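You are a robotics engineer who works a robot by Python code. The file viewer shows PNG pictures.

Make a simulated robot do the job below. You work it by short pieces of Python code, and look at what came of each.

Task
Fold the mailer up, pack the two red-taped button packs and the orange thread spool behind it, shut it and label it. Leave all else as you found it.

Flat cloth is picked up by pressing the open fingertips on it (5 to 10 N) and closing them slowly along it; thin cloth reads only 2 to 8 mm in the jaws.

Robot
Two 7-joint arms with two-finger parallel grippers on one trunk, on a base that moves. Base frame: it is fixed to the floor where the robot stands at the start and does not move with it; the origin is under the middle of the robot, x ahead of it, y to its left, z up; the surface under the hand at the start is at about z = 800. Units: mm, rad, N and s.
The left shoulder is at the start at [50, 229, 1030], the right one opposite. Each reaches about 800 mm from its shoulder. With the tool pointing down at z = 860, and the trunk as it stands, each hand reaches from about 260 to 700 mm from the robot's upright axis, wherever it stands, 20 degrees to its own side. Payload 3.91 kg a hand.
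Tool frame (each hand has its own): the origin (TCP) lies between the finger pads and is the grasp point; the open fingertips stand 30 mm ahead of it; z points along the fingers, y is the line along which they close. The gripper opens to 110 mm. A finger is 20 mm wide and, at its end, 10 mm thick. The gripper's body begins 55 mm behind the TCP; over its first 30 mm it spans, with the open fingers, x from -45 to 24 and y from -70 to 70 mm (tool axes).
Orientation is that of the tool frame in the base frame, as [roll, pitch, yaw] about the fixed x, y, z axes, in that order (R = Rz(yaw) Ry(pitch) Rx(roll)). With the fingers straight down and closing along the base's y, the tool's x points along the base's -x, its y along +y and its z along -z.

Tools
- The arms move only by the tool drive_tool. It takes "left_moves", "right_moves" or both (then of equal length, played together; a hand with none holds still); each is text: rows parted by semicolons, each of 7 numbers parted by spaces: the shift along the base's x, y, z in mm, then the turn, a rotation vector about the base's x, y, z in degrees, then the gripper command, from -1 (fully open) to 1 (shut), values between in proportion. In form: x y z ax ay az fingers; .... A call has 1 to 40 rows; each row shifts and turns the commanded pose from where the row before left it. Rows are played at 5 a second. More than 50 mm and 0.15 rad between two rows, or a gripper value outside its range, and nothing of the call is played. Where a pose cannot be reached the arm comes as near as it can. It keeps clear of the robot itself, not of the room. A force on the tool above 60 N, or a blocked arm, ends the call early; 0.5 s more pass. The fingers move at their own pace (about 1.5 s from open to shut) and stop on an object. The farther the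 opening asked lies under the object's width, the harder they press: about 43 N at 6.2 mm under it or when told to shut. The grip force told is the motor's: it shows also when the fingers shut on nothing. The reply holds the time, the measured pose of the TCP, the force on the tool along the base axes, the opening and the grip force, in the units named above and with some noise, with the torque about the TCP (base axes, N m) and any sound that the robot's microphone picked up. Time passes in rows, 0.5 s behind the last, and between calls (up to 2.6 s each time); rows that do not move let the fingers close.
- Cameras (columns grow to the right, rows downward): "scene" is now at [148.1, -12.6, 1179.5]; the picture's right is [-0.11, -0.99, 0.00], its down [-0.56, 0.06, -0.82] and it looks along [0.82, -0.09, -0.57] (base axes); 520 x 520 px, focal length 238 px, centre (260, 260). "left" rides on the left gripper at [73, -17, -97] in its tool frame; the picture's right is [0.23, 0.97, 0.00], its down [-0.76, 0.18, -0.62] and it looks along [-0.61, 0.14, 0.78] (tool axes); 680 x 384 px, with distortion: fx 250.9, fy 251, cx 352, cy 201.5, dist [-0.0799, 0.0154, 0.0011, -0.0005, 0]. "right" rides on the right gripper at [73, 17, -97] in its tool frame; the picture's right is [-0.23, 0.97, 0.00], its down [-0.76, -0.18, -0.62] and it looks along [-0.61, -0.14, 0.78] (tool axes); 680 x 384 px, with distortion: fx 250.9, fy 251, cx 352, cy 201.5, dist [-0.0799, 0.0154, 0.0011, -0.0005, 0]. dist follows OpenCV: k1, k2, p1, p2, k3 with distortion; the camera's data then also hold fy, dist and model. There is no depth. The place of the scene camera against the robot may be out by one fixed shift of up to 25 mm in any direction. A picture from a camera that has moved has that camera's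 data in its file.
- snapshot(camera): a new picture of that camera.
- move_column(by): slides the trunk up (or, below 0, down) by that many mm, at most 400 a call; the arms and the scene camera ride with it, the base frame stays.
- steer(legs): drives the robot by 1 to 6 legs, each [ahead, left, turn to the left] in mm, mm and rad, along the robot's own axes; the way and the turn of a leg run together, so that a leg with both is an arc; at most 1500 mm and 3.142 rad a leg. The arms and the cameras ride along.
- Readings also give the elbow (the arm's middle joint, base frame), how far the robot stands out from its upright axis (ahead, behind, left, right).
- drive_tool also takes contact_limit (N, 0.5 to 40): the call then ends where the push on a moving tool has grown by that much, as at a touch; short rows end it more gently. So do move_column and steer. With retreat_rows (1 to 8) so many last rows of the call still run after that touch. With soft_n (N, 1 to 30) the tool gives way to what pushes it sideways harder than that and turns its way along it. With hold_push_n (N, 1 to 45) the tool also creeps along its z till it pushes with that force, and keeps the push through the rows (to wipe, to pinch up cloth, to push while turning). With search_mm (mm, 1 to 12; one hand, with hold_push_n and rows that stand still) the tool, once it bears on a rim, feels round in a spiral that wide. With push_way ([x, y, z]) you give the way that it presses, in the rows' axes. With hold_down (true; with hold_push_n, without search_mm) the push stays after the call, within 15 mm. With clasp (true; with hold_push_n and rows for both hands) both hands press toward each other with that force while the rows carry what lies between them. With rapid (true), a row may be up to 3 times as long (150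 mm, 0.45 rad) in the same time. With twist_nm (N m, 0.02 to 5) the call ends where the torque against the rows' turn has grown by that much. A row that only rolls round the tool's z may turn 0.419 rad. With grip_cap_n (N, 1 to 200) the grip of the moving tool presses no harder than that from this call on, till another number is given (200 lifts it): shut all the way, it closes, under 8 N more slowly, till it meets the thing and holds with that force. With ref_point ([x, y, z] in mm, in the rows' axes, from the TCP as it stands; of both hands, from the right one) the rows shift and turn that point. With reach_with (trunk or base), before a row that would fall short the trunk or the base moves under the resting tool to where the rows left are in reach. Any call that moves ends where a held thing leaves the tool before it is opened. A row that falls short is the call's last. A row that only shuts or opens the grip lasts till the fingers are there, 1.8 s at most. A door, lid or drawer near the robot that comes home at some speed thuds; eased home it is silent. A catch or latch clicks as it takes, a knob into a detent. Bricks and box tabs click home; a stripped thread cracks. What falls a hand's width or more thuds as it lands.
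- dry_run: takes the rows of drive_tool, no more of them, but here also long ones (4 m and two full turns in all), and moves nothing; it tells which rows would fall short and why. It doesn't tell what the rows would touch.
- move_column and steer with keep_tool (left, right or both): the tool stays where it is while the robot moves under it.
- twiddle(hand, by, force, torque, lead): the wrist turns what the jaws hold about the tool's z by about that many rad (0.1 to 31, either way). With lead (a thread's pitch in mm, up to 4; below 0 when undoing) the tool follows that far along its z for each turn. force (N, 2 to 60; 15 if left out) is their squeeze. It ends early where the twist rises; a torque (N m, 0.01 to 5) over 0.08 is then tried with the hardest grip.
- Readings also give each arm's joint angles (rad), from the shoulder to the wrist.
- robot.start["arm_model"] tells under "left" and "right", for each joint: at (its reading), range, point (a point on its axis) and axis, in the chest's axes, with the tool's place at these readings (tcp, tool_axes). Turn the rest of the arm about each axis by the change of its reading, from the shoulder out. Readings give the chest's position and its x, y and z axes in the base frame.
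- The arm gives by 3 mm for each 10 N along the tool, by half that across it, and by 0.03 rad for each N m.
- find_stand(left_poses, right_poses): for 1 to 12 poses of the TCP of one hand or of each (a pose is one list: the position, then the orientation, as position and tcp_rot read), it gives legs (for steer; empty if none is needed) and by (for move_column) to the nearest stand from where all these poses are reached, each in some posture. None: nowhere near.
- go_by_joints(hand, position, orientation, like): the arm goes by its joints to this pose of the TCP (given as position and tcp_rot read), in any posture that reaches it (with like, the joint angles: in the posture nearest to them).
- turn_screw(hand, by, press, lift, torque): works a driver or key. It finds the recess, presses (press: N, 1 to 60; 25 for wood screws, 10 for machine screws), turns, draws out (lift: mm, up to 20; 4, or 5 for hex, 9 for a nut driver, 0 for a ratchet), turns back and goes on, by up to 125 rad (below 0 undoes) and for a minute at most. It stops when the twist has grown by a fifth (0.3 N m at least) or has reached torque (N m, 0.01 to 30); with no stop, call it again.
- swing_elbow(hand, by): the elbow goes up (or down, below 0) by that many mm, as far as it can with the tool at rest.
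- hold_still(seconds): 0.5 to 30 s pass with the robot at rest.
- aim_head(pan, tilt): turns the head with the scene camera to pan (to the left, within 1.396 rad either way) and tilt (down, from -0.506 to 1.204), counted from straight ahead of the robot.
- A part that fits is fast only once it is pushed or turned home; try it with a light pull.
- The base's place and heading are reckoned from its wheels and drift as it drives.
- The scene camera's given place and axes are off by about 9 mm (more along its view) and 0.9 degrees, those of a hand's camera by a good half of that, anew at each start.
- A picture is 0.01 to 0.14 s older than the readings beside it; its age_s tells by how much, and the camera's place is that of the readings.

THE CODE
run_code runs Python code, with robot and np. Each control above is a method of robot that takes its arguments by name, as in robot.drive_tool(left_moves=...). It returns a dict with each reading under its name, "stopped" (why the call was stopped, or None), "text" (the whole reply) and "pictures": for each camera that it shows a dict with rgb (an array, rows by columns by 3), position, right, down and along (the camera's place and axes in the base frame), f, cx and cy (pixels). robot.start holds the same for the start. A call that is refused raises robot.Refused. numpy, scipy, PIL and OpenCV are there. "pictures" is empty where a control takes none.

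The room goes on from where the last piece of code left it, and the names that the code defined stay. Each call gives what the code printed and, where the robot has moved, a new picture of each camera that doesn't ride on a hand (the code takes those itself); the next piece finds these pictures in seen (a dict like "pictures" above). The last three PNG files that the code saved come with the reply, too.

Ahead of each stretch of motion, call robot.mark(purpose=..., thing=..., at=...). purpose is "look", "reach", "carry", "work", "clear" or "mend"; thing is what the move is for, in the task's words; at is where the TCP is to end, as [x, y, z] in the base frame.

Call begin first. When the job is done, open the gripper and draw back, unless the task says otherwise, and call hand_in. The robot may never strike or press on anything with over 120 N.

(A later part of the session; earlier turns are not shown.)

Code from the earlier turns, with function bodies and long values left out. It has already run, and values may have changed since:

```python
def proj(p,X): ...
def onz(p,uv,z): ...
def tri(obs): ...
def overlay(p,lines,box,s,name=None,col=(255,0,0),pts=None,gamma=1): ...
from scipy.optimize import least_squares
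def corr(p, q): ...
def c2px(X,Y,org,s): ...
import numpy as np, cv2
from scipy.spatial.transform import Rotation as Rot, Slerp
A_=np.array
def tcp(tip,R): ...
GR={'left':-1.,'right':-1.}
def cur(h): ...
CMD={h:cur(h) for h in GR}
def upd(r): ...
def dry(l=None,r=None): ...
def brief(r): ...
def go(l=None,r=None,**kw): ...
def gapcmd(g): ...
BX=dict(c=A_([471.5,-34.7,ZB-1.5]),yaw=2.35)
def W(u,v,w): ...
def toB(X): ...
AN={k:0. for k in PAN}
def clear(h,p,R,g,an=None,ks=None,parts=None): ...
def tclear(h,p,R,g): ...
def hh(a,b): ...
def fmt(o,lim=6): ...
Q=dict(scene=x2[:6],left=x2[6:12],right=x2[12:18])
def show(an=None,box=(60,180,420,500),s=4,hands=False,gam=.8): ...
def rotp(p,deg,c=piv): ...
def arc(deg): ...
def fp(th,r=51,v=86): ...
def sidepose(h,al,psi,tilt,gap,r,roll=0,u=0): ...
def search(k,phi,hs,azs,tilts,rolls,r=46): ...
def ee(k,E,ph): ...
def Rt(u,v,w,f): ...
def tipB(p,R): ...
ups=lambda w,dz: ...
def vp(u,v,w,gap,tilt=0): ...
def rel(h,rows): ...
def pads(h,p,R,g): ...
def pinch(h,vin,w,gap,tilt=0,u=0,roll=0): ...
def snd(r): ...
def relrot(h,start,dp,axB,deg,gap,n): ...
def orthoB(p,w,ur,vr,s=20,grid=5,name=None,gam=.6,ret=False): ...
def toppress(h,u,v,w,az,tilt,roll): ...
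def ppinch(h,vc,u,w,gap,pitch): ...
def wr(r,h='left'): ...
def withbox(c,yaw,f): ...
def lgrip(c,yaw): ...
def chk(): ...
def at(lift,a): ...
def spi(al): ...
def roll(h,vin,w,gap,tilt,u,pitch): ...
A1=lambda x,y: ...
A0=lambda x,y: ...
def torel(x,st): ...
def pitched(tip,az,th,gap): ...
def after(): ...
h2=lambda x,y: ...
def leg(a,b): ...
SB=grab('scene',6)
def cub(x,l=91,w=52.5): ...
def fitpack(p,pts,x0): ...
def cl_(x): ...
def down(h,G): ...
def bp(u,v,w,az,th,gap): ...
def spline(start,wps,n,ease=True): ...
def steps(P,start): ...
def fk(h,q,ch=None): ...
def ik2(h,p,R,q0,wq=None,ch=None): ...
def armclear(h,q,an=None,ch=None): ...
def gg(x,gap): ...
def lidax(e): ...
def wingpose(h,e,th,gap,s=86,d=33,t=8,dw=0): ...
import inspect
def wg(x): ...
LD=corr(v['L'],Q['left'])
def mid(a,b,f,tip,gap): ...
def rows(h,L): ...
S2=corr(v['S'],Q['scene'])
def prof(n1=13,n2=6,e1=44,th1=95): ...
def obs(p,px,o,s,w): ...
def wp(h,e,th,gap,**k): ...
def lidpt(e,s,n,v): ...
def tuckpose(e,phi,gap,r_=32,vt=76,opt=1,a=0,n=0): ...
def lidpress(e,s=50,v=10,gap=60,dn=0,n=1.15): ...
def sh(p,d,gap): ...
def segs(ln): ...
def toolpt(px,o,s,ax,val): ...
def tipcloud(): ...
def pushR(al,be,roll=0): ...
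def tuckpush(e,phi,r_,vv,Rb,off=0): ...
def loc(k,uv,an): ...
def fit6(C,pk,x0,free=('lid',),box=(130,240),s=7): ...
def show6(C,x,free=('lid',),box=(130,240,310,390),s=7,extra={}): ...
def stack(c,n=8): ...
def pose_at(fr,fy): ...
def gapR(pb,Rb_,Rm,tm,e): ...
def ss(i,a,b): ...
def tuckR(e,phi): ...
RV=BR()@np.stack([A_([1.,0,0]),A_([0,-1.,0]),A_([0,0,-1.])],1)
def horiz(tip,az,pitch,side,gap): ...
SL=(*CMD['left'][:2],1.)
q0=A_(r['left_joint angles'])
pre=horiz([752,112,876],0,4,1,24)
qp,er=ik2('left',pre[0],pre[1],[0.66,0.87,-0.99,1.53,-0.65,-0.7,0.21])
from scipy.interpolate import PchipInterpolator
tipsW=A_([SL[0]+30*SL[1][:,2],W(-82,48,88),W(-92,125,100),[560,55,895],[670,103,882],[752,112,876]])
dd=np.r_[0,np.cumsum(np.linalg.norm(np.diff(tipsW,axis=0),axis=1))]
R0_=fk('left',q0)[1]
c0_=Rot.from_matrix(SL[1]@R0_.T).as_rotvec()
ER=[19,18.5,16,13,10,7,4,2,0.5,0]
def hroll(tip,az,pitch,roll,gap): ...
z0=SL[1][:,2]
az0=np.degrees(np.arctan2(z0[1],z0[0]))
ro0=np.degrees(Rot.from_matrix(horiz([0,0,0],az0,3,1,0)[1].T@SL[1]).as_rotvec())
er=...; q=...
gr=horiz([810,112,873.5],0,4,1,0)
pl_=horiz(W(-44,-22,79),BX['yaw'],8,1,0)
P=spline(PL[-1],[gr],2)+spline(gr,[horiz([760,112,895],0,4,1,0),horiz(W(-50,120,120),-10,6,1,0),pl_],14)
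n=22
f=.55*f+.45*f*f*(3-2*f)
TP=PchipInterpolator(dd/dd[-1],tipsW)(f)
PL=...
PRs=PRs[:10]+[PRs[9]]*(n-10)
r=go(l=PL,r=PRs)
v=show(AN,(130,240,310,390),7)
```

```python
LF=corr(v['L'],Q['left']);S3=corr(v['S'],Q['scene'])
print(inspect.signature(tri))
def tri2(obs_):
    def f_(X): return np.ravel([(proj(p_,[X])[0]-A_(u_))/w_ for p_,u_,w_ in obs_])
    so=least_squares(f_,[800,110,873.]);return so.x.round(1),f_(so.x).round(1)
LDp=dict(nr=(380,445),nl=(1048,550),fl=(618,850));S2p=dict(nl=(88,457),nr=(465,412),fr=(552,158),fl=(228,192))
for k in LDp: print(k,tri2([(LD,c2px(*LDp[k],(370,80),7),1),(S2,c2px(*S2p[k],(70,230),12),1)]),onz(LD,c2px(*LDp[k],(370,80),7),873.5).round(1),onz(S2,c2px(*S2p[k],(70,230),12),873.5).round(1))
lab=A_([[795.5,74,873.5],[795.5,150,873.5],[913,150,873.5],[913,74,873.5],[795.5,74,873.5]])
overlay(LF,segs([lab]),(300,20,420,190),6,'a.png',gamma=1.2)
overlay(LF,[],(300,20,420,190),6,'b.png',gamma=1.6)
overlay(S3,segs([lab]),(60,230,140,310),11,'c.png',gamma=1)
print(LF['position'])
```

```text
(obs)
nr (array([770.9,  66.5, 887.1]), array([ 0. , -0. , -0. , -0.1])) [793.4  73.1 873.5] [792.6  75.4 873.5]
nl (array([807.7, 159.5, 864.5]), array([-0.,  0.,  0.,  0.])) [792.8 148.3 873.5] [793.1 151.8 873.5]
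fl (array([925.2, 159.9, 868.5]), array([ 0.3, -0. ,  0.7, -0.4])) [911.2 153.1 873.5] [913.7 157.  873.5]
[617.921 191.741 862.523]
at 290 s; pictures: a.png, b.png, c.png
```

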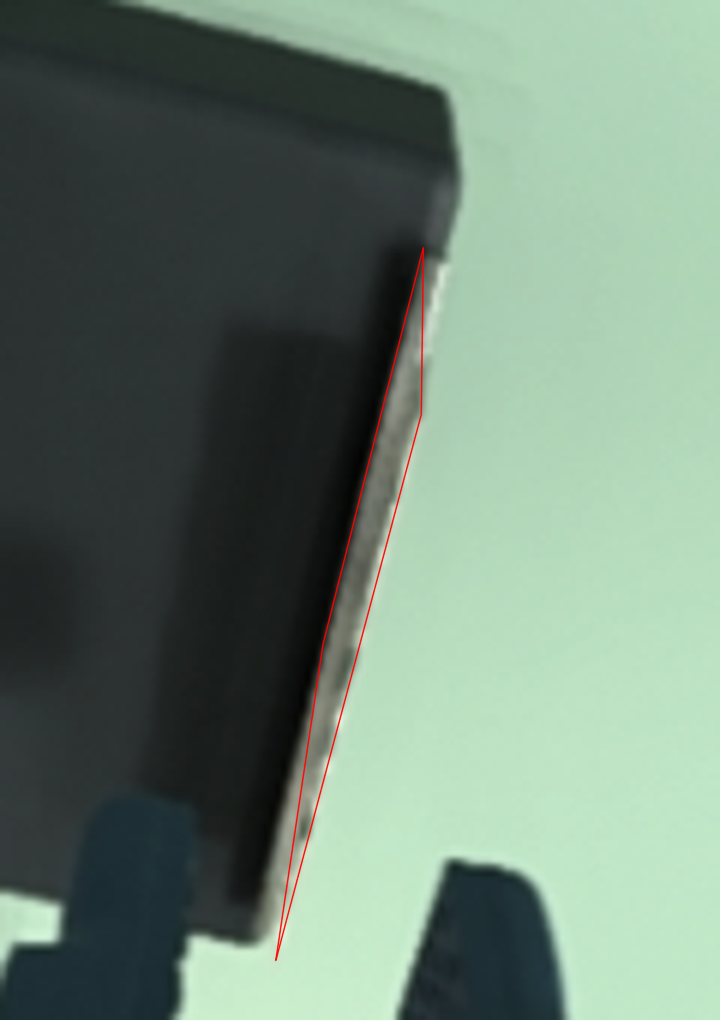

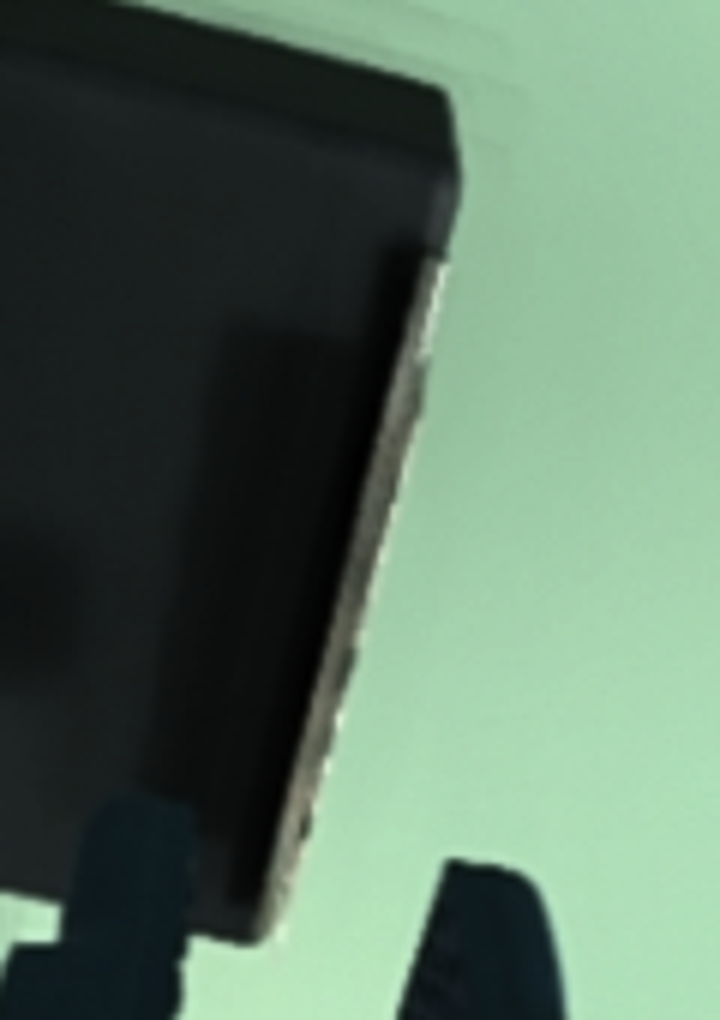

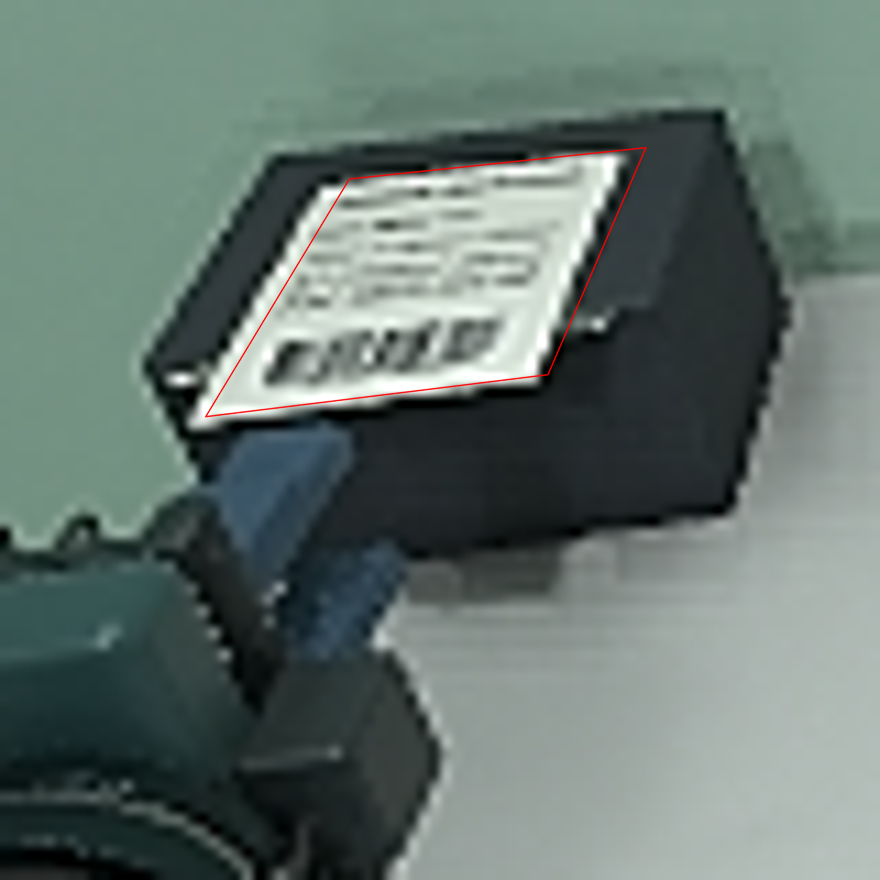

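```python
gr=horiz([807,112.5,874.5],2,3,1,24)
robot.mark(purpose='reach',thing="label",at=[float(x) for x in gr[0]])
r=robot.swing_elbow(hand='left',by=130);upd(r);brief(r);print(r['left_elbow'],r['chest position'])
pl_=horiz(W(-43,-22,79),BX['yaw'],8,1,0)
SL=(*CMD['left'][:2],GR['left'])
P=spline(SL,[gr],3)+spline(gr,[horiz([765,112,895],2,4,1,0),horiz(W(-50,120,110),-10,6,1,0),pl_],14)
q=r['left_joint angles']
for p_ in P:
    q,er=ik2('left',p_[0],p_[1],q);print((p_[0]+30*p_[1][:,2]).round(),q.round(2),round(er,1),tclear('left',*p_),fk('left',q)[0][3].round())
print(dry(l=P))
```

```text
t 292.1 stopped: None | 
  left [720.8 109.8 875.9] err [-1.3 -2.2 -2.2] 0.4deg F [-0.4, 0.6, -0.4] gap 24.1 0.1 q [0.709, 0.869, -1.049, 1.496, -0.665, -0.7, 0.264]
  right [ 561.4 -180.5  895.1] err [ 0.6 -1.3  5.9] 0.3deg F [-0.9, -0.8, 13.4] gap 59.9 0.1 q [1.435, -0.002, -1.452, 1.038, -1.752, 1.602, 1.138]
[297.7, 283.1, 961.4] [32.1, -135.2, 1116.1]
[769. 112. 876.] [ 0.75  0.83 -1.05  1.42 -0.66 -0.67  0.25] 0.0 17.2 [307. 273. 960.]
[791. 112. 875.] [ 0.79  0.77 -1.05  1.31 -0.68 -0.63  0.27] 0.0 15.9 [320. 257. 957.]
[807. 112. 874.] [ 0.82  0.72 -1.05  1.21 -0.71 -0.6   0.29] 0.0 15.0 [330. 243. 956.]
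[786. 112. 887.] [ 0.79  0.79 -1.05  1.36 -0.62 -0.67  0.2 ] 0.0 28.4 [318. 263. 962.]
[760. 112. 896.] [ 0.76  0.87 -1.05  1.51 -0.56 -0.74  0.16] 0.0 37.9 [304. 282. 968.]
[729. 107. 899.] [ 0.71  0.93 -1.05  1.66 -0.53 -0.82  0.14] 0.0 42.1 [290. 298. 973.]
[692.  94. 903.] [ 0.66  0.99 -1.05  1.82 -0.53 -0.9   0.13] 0.0 46.0 [275. 311. 976.]
[653.  73. 906.] [ 0.6   1.02 -1.05  1.97 -0.55 -0.99  0.11] 0.0 49.4 [263. 319. 976.]
[613.  46. 908.] [ 0.54  1.02 -1.06  2.11 -0.58 -1.08  0.07] 0.0 52.2 [255. 320. 970.]
[575.  14. 910.] [ 0.48  0.98 -1.07  2.22 -0.62 -1.16 -0.  ] 0.0 54.2 [249. 313. 954.]
[544. -20. 911.] [ 0.42  0.9  -1.07  2.29 -0.67 -1.22 -0.09] 0.0 55.6 [246. 297. 931.]
[522. -54. 912.] [ 0.38  0.79 -1.08  2.32 -0.71 -1.26 -0.18] 0.0 56.5 [243. 274. 906.]
[508. -85. 910.] [ 0.36  0.68 -1.09  2.31 -0.75 -1.28 -0.27] 0.0 56.0 [241. 247. 883.]
[ 498. -119.  904.] [ 0.33  0.56 -1.1   2.27 -0.79 -1.28 -0.34] 0.0 50.7 [235. 215. 861.]
[ 490. -152.  896.] [ 0.3   0.44 -1.11  2.2  -0.83 -1.26 -0.39] 0.0 43.0 [228. 183. 844.]
[ 486. -183.  887.] [ 0.28  0.34 -1.12  2.13 -0.86 -1.24 -0.42] 0.0 35.3 [222. 155. 833.]
[ 485. -207.  880.] [ 0.28  0.27 -1.12  2.06 -0.89 -1.22 -0.43] 0.0 29.0 [218. 132. 827.]
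every row is in reach
every row is in reach
at 292 s; pictures: scene
```

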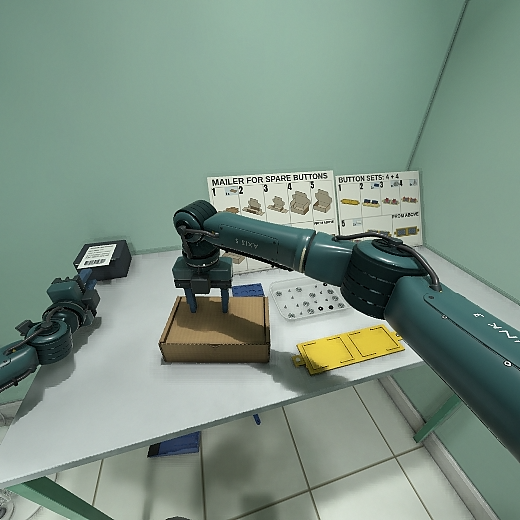

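```python
CMD['left']=(CMD['left'][0]+A_([-1.3,-1.8,-2.0]),CMD['left'][1])
SL=(*CMD['left'][:2],GR['left'])
PL=spline(SL,[horiz([780,112,874.8],1.5,3.3,1,24),gg(gr,18)],7)
def rv_(u,v_,w,gap): return (tcp(W(u,v_,w),RV),RV,gapcmd(gap))
SRn=(*CMD['right'][:2],GR['right'])
PR=[rv_(23.5,25,62,60),rv_(24,25,70,60)]+spline(rv_(24,25,70,60),[rv_(28,17,95,36),rv_(44,-22,122,36)],5)
print(steps(PL,SL),steps(PR,SRn))
robot.mark(purpose='reach',thing="label",at=[float(x) for x in gr[0]])
r=go(l=PL,r=PR);snd(r);wr(r,'left');wr(r,'right')
print(cur('left')[0]+30*cur('left')[1][:,2],tipB(*cur('right')[:2]),r['left_elbow'])
v=show(AN,(70,230,310,390),5)
```

```text
(np.float64(9.8), np.float64(0.5)) (np.float64(17.9), np.float64(0.0))
t 294.4 stopped: None | left joints allow a turn about the tool's z of: [4.014, -6.109] / right joints allow a turn about the tool's z of: [1.92, -4.014]
  left [776.1 115.  876.8] err [-1.   3.5  0.7] 0.5deg F [0.1, -0.1, -0.7] gap 18.4 0.1 q [0.824, 0.73, -1.059, 1.223, -0.71, -0.607, 0.304]
  right [ 567.5 -230.9  955.7] err [-1.1 -0.9  2.2] 0.2deg F [0.5, -0.5, 0.3] gap 36.1 0.0 q [1.532, 0.124, -1.395, 1.112, -1.686, 1.705, 1.086]
extra: []
left F box [ 0.1 -0.1 -0.7] T box [ 0.01 -0.03  0.  ] TCP [155.  365.   75.3] contact u,v ~ None
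right F box [ 0.6 -0.4  0.3] T box [-0.04 -0.02  0.  ] TCP [ 43.2 -23.1 154.2] contact u,v ~ None
[806.042 116.071 875.265] [ 43.3 -23.2 124.2] [330.6, 245.8, 957.6]
at 294 s; pictures: scene, a.png, b.png, c.png
```

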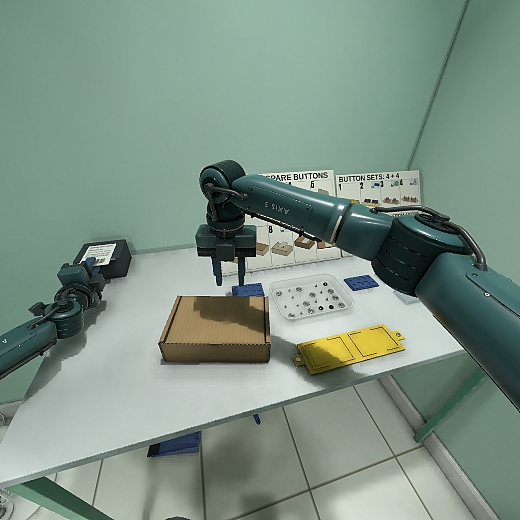

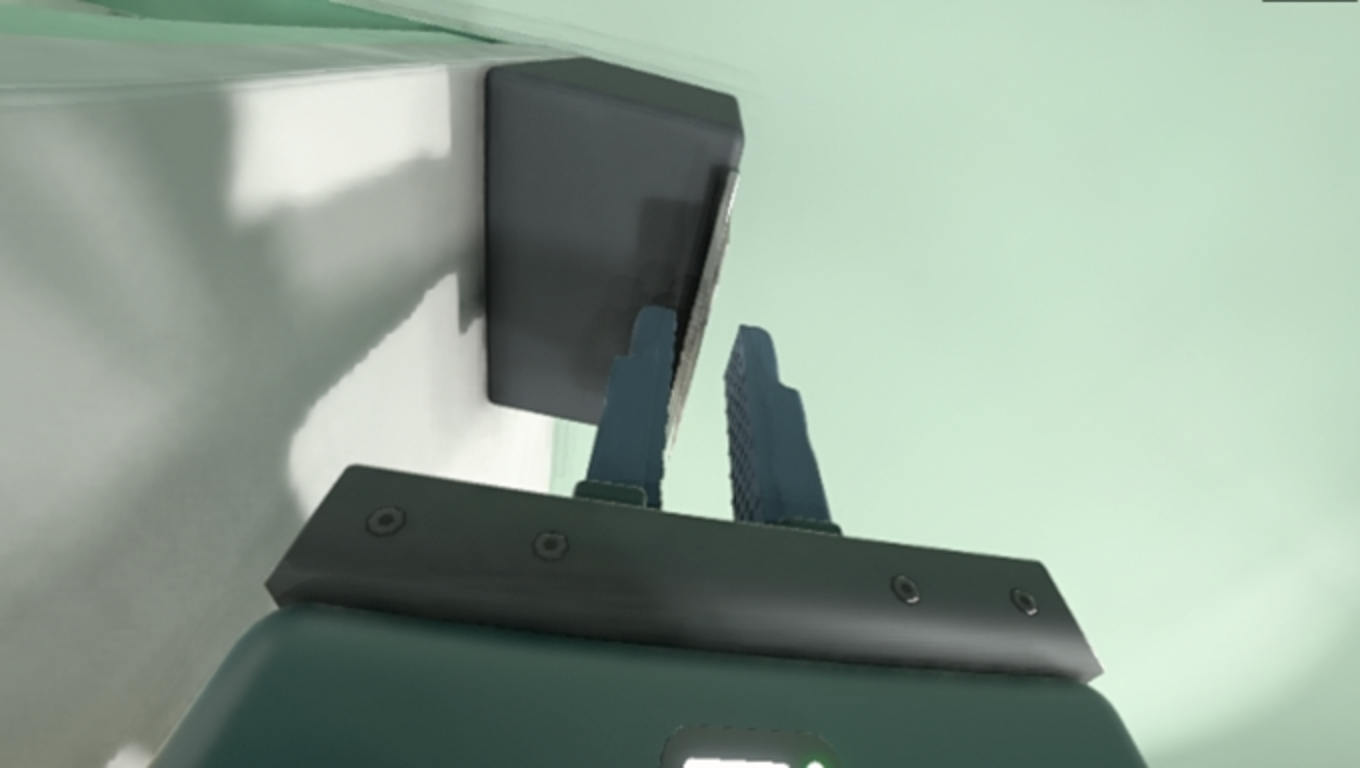

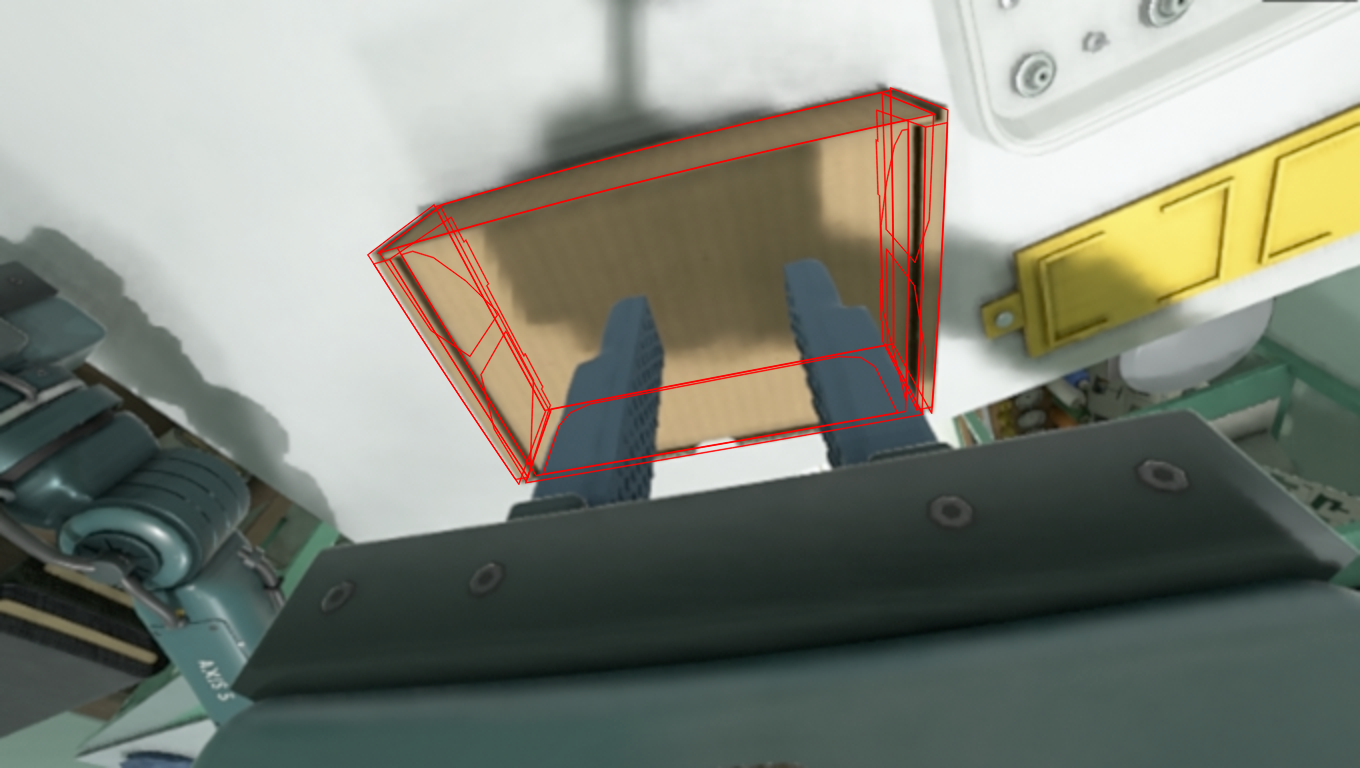

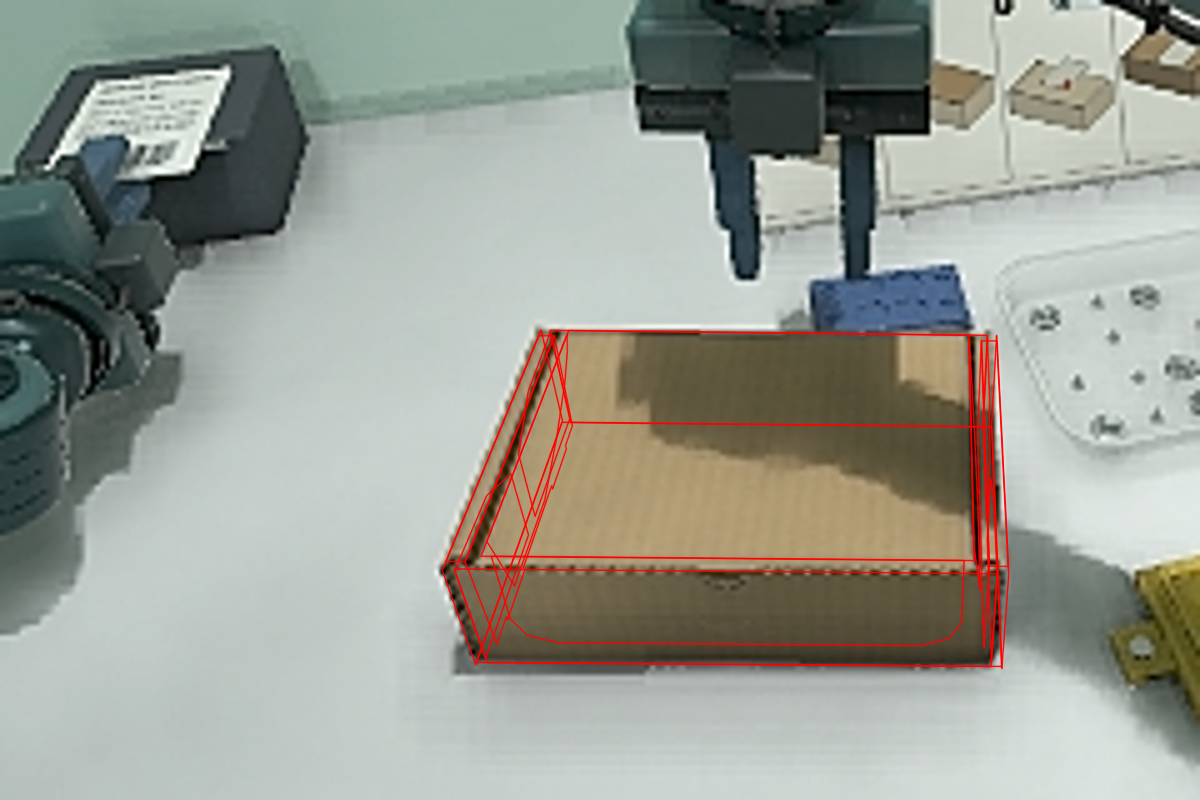

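```python
gp=gg(gr,0)
def shw(p,d): return (p[0]+A_(d,float),p[1],p[2])
robot.mark(purpose='reach',thing="label",at=[float(x) for x in gr[0]])
r=go(l=[gp,gp,gp],grip_cap_n=20);snd(r)
if r['stopped'] is None:
    up_=[shw(gp,d) for d in((-.5,0,3),(-3,0,9),(-10,0,16),(-22,0,22))]
    robot.mark(purpose='carry',thing="label",at=[float(x) for x in up_[-1][0]])
    r=go(l=up_);snd(r)
print(cur('left')[0]+30*cur('left')[1][:,2],r['left_elbow'])
v=show(AN,(50,220,150,320),9)
```

```text
t 296.0 stopped: None | left joints allow a turn about the tool's z of: [4.014, -6.109]
  left [775.6 113.3 877.3] err [-1.5  1.8  1.2] 0.4deg F [0.6, 0.9, 1.0] gap 0.1 30.1 q [0.822, 0.733, -1.059, 1.227, -0.71, -0.609, 0.302]
  right [ 567.4 -230.8  955.7] err [-1.2 -0.8  2.2] 0.2deg F [0.1, 0.7, -0.9] gap 36.1 0.0 q [1.531, 0.124, -1.395, 1.112, -1.686, 1.705, 1.086]
extra: []
t 298.0 stopped: None | left joints allow a turn about the tool's z of: [4.014, -5.76]
  left [754.3 113.5 899.8] err [-0.8  2.   1.7] 0.6deg F [0.2, 0.5, -0.8] gap 0.1 29.9 q [0.81, 0.813, -1.059, 1.395, -0.599, -0.682, 0.208]
  right [ 567.5 -230.8  955.6] err [-1.1 -0.8  2.1] 0.2deg F [1.2, 0.2, -0.1] gap 36.1 0.0 q [1.531, 0.124, -1.395, 1.112, -1.686, 1.705, 1.086]
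extra: []
[784.242 114.509 898.235] [316.7, 266.9, 966.1]
at 298 s; pictures: scene, a.png, b.png, c.png
```

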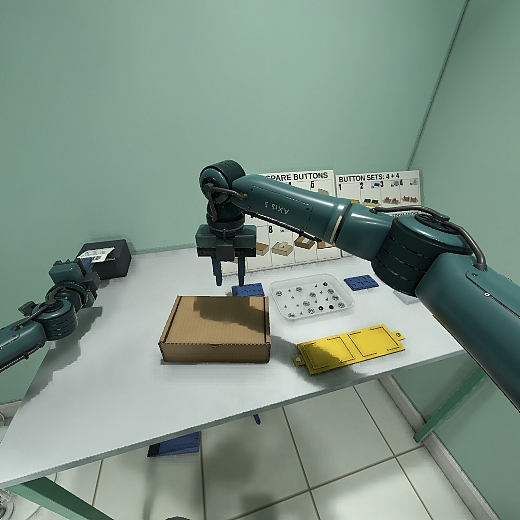

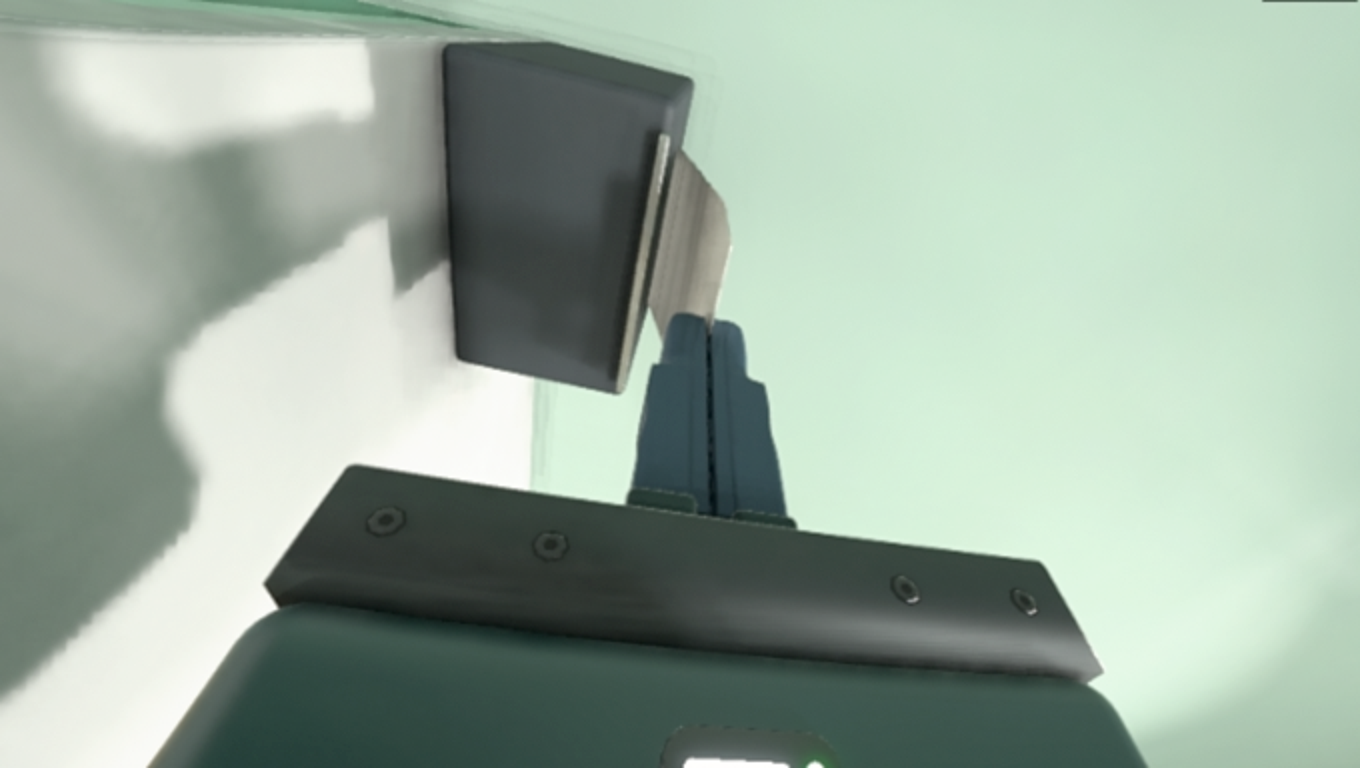

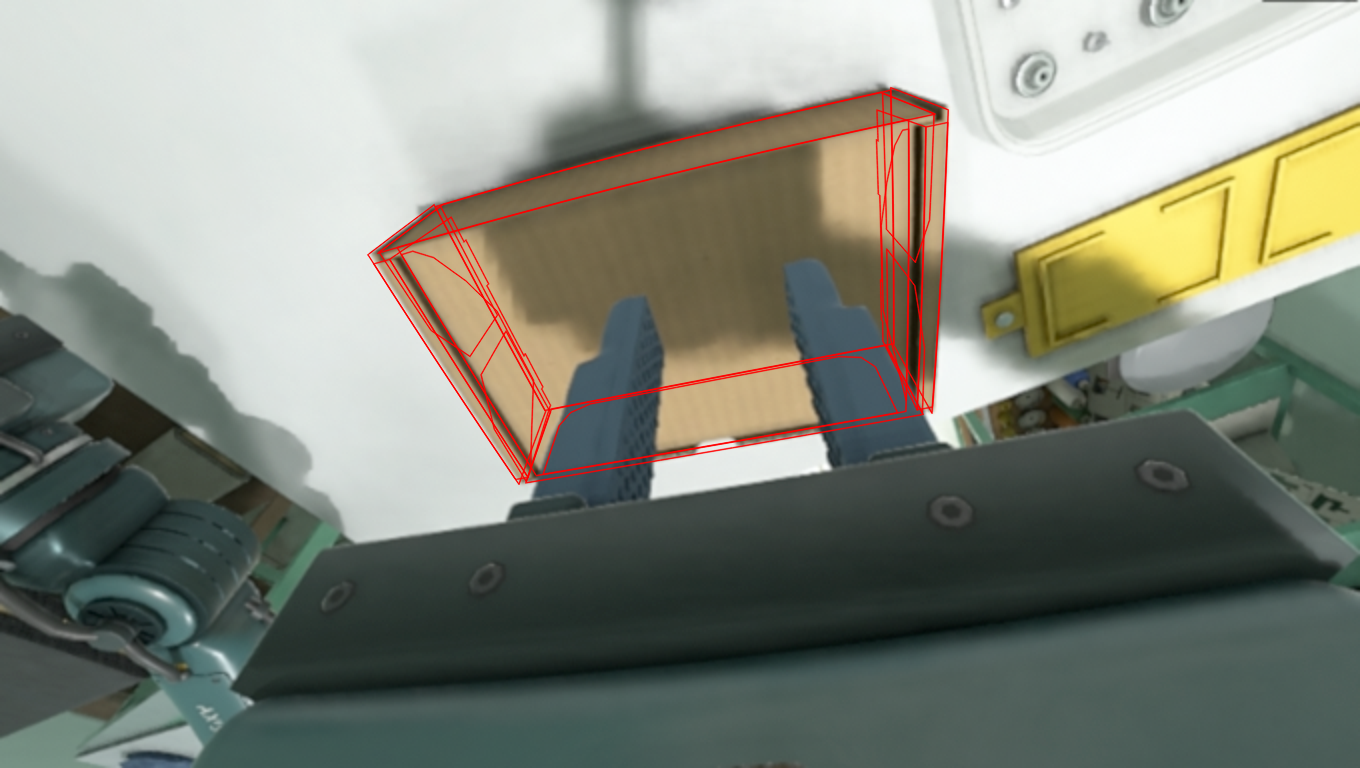

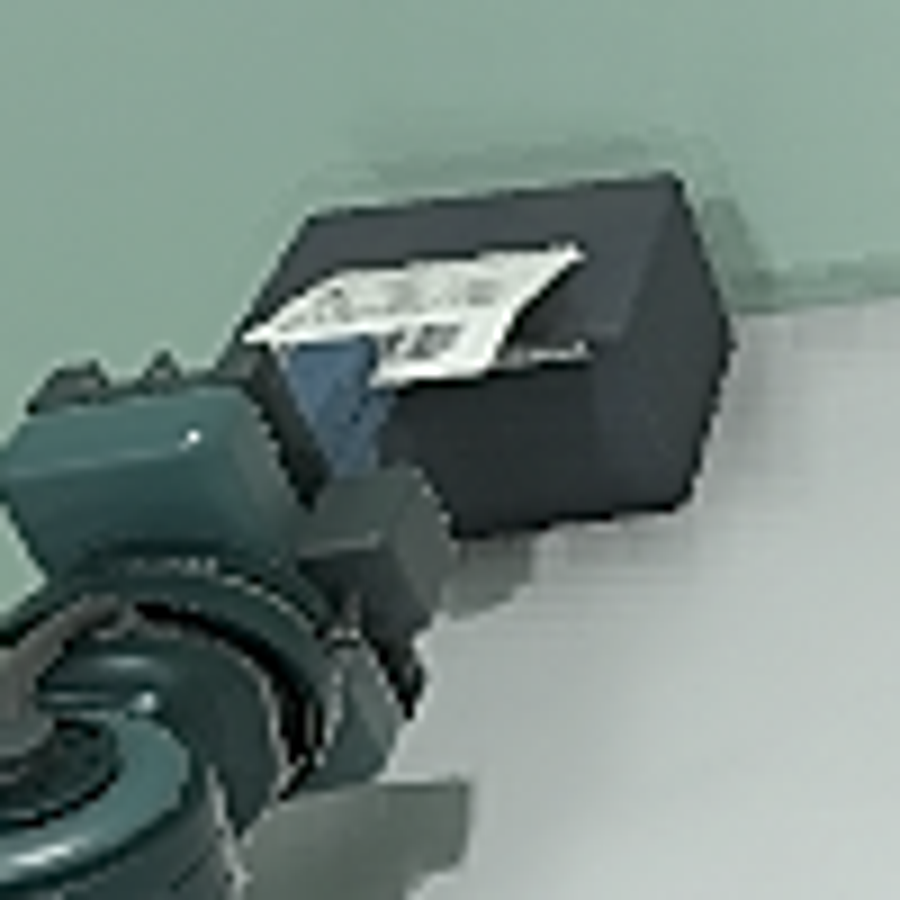

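```python
SL=(*CMD['left'][:2],1.)
midp=horiz(W(-45,150,128),-10,3,1,0)
PL=spline(SL,[horiz([745,110,918],1,3,1,0),horiz([640,55,928],-5,3,1,0),midp],12)
print(steps(PL,SL),dry(l=PL))
robot.mark(purpose='carry',thing="label",at=[float(x) for x in midp[0]])
r=go(l=PL);snd(r)
print(tipB(*cur('left')[:2]),r['left_elbow'],r['chest position'])
v=show(AN,(90,230,290,390),6)
```

```text
every row is in reach
(np.float64(31.7), np.float64(1.7)) every row is in reach
t 300.8 stopped: None | left joints allow a turn about the tool's z of: [3.665, -4.363]
  left [496.6 -34.2 933.7] err [-1.1  1.4  2.6] 0.3deg F [0.2, -0.5, -0.2] gap 0.0 30.3 q [0.531, 0.906, -1.216, 2.349, -0.712, -1.293, -0.059]
  right [ 567.5 -230.8  955.5] err [-1.1 -0.8  2. ] 0.2deg F [0.3, 0.3, 0.0] gap 36.1 0.1 q [1.529, 0.124, -1.395, 1.112, -1.688, 1.703, 1.086]
extra: []
[-46.4 151.1 130.6] [259.6, 296.4, 941.1] [32.0, -136.3, 1117.2]
at 301 s; pictures: scene, a.png, b.png, c.png
```

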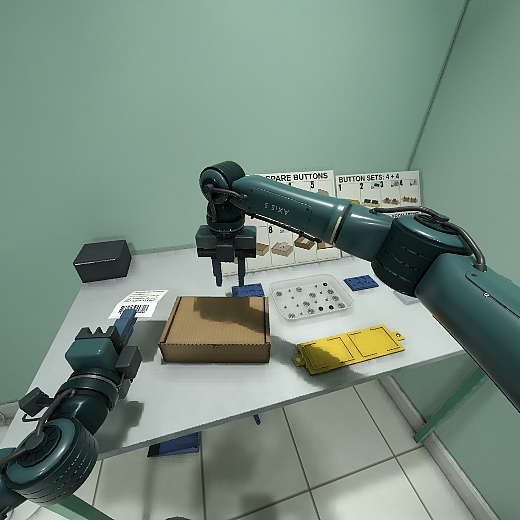

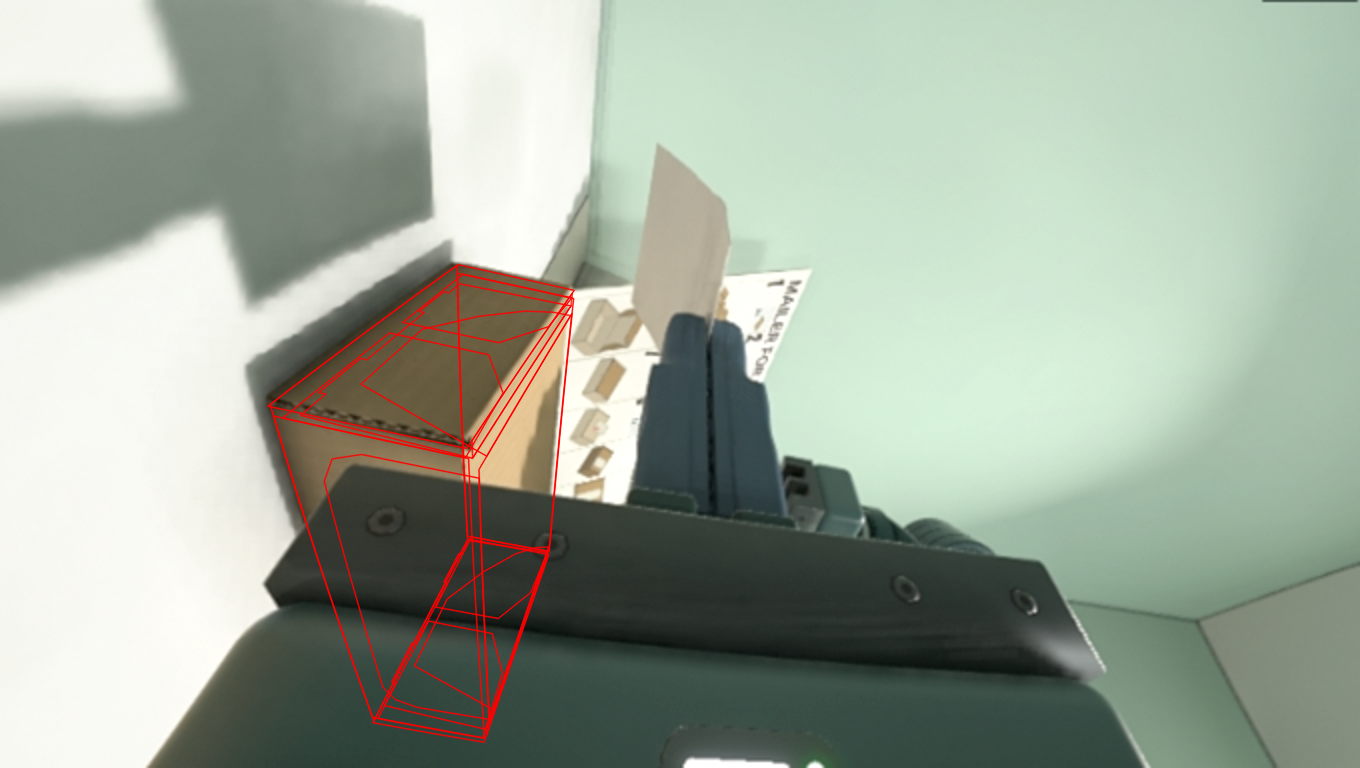

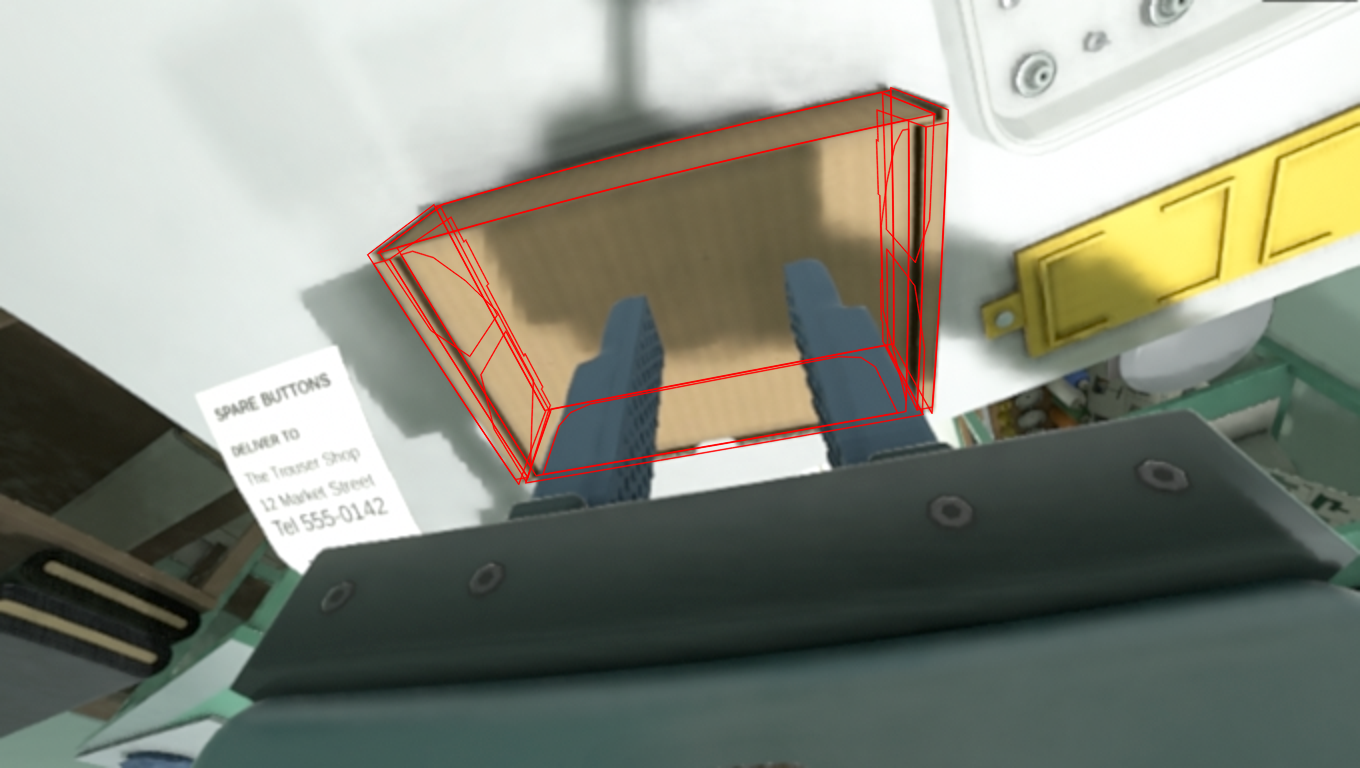

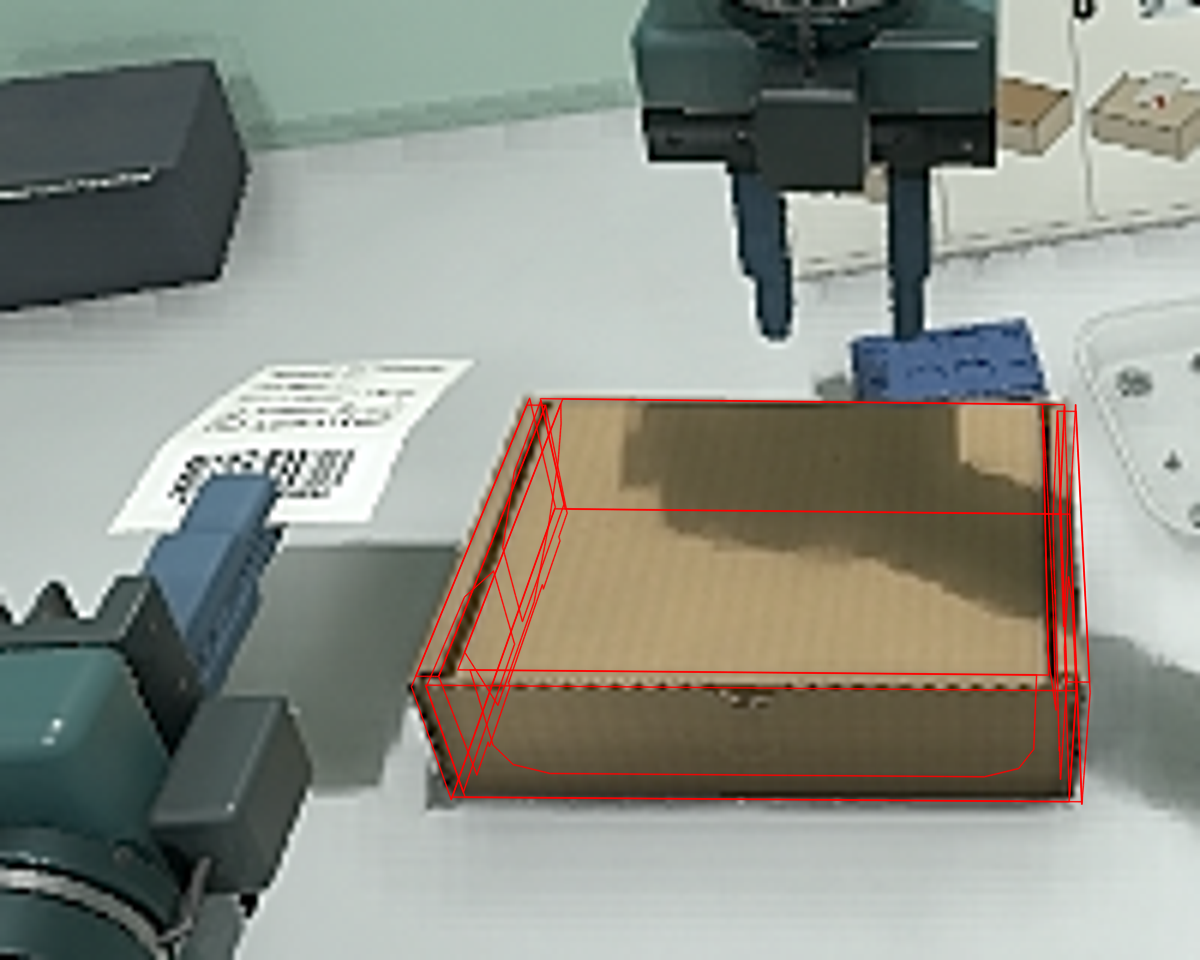

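```python
C3=dict(L=corr(v['L'],Q['left']),R=corr(v['R'],Q['right']),S=corr(v['S'],Q['scene']))
def T3(C,**k):
    o=[(C[c],c2px(*px,(0,0),2) if c!='S' else c2px(*px,SB[:2],SB[2]),1 if c!='S' else .7) for c,px in k.items()]
    def f_(X): return np.ravel([(proj(p_,[X])[0]-A_(u_))/w_ for p_,u_,w_ in o])
    so=least_squares(f_,W(0,50,90));return so.x,f_(so.x).round(1)
SB=(90,230,6)
pL,RL=cur('left')[:2];tipL=pL+30*RL[:,2]
for nm,k in dict(fl=dict(L=(658,144),R=(195,395),S=(268,364)),fr=dict(L=(632,304),R=(336,346),S=(475,360)),nl=dict(L=(731,243),S=(108,532))).items():
    X,rs=T3(C3,**k);print(nm,toB(X).round(1),'tool',((X-tipL)@RL).round(1),rs)
for nm,px in dict(nl=(108,532),nr=(370,520)).items():
    X=onz(C3['S'],c2px(*px,SB[:2],SB[2]),tipL[2]+1);print(nm,toB(X).round(1),((X-tipL)@RL).round(1))
X=onz(C3['S'],c2px(245,474,SB[:2],SB[2]),tipL[2]+9);print('fingertip',((X-tipL)@RL).round(1))
```

```text
fl [ 42.8 193.1  95.9] tool [ 34.  -29.6  94.3] [ 0.7  0.3 -0.7 -0.3  0.5  2.6]
fr [ 48.  117.5  96.3] tool [-41.7 -29.7  92.7] [ 0.3  0.5 -0.8 -0.1  0.7  1.7]
nl [-61.7 187.8 126.2] tool [ 38.   -4.9 -11.7] [ 0.2 -0.1  0.4  0.4]
nl [-65.9 184.4 131.6] [ 34.9   0.3 -16.4]
nr [-60.1 109.4 131.6] [-40.3  -0.1 -17.4]
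fingertip [-1.9  8.8 -3.8]
at 301 s; pictures: none, as the robot has not moved
```

```python
CMD['left']=(CMD['left'][0]+A_([-1.0,1.2,1.8]),CMD['left'][1])
SL=(*CMD['left'][:2],1.);AZ=BX['yaw']+.7
hov=horiz(W(-31.5,-18.5,105),AZ,3.5,1,0)
PL=spline(SL,[horiz(W(-36,50,122),AZ+1.5,3,1,0),horiz(W(-32,-10,112),AZ,3.3,1,0),hov],9)
Rn=(*CMD['right'][:2],GR['right'])
print(steps(PL,SL),dry(l=PL+[horiz(W(-39,-18.5,84),AZ,6,1,0),horiz(W(-85,-18.5,90),AZ,6,1,0)]),min(hh(p_,Rn) for p_ in PL))
q=r['left_joint angles']
for p_ in PL:
    q,er=ik2('left',p_[0],p_[1],q);print(tipB(*p_[:2]),q.round(2),round(er,1),fk('left',q)[0][[3,6]].round().tolist())
```

```text
every row is in reach
(np.float64(23.2), np.float64(0.7)) every row is in reach 65.5
[-44.7 137.7 129.4] [ 0.53  0.86 -1.22  2.34 -0.71 -1.3  -0.09] 0.0 [[266.0, 284.0, 934.0], [362.0, -23.0, 940.0]]
[-42.7 120.1 128.4] [ 0.53  0.8  -1.22  2.32 -0.72 -1.31 -0.13] 0.0 [[270.0, 269.0, 922.0], [360.0, -39.0, 939.0]]
[-40.5  99.3 126.9] [ 0.52  0.72 -1.22  2.29 -0.74 -1.33 -0.17] 0.0 [[273.0, 250.0, 908.0], [357.0, -58.0, 937.0]]
[-38.3  76.6 124.8] [ 0.51  0.64 -1.23  2.26 -0.76 -1.34 -0.22] 0.0 [[275.0, 229.0, 894.0], [354.0, -79.0, 935.0]]
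[-36.3  53.3 122.4] [ 0.5   0.56 -1.23  2.22 -0.78 -1.34 -0.25] 0.0 [[276.0, 207.0, 881.0], [350.0, -100.0, 932.0]]
[-34.5  30.1 119.9] [ 0.49  0.48 -1.23  2.18 -0.81 -1.34 -0.28] 0.0 [[275.0, 185.0, 870.0], [346.0, -121.0, 930.0]]
[-33.1   8.7 116.8] [ 0.48  0.41 -1.24  2.14 -0.83 -1.34 -0.31] 0.0 [[273.0, 165.0, 862.0], [342.0, -140.0, 927.0]]
[-32.1  -7.9 112.7] [ 0.47  0.35 -1.24  2.1  -0.85 -1.33 -0.32] 0.0 [[270.0, 149.0, 855.0], [339.0, -156.0, 924.0]]
[-31.5 -18.5 105. ] [ 0.46  0.32 -1.25  2.06 -0.87 -1.32 -0.32] 0.0 [[265.0, 139.0, 850.0], [337.0, -166.0, 917.0]]
at 301 s; pictures: scene
```

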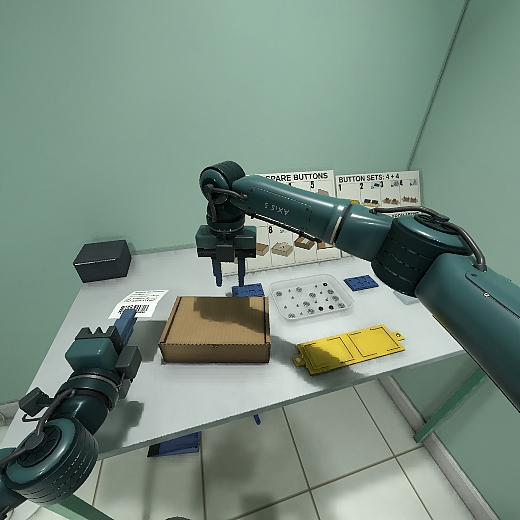

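```python
robot.mark(purpose='carry',thing="label",at=[float(x) for x in hov[0]])
r=go(l=PL);snd(r)
print(tipB(*cur('left')[:2]),r['left_elbow'],r['chest position'])
v=show(AN,(140,260,290,390),8)
```

```text
t 303.0 stopped: None | left joints allow a turn about the tool's z of: [4.189, -2.443]
  left [ 469.2 -200.6  907.8] err [ 1.7 -1.  -0.5] 0.4deg F [-0.1, 0.1, -0.3] gap 0.0 29.7 q [0.585, 0.34, -1.358, 2.061, -0.812, -1.424, -0.244]
  right [ 567.5 -230.7  955.5] err [-1.1 -0.7  2. ] 0.2deg F [0.2, -0.2, 0.7] gap 36.1 0.1 q [1.541, 0.122, -1.389, 1.11, -1.681, 1.714, 1.086]
extra: []
[-29.6 -19.  104.6] [299.8, 141.5, 864.1] [33.3, -135.4, 1109.2]
at 303 s; pictures: scene, a.png, b.png, c.png
```

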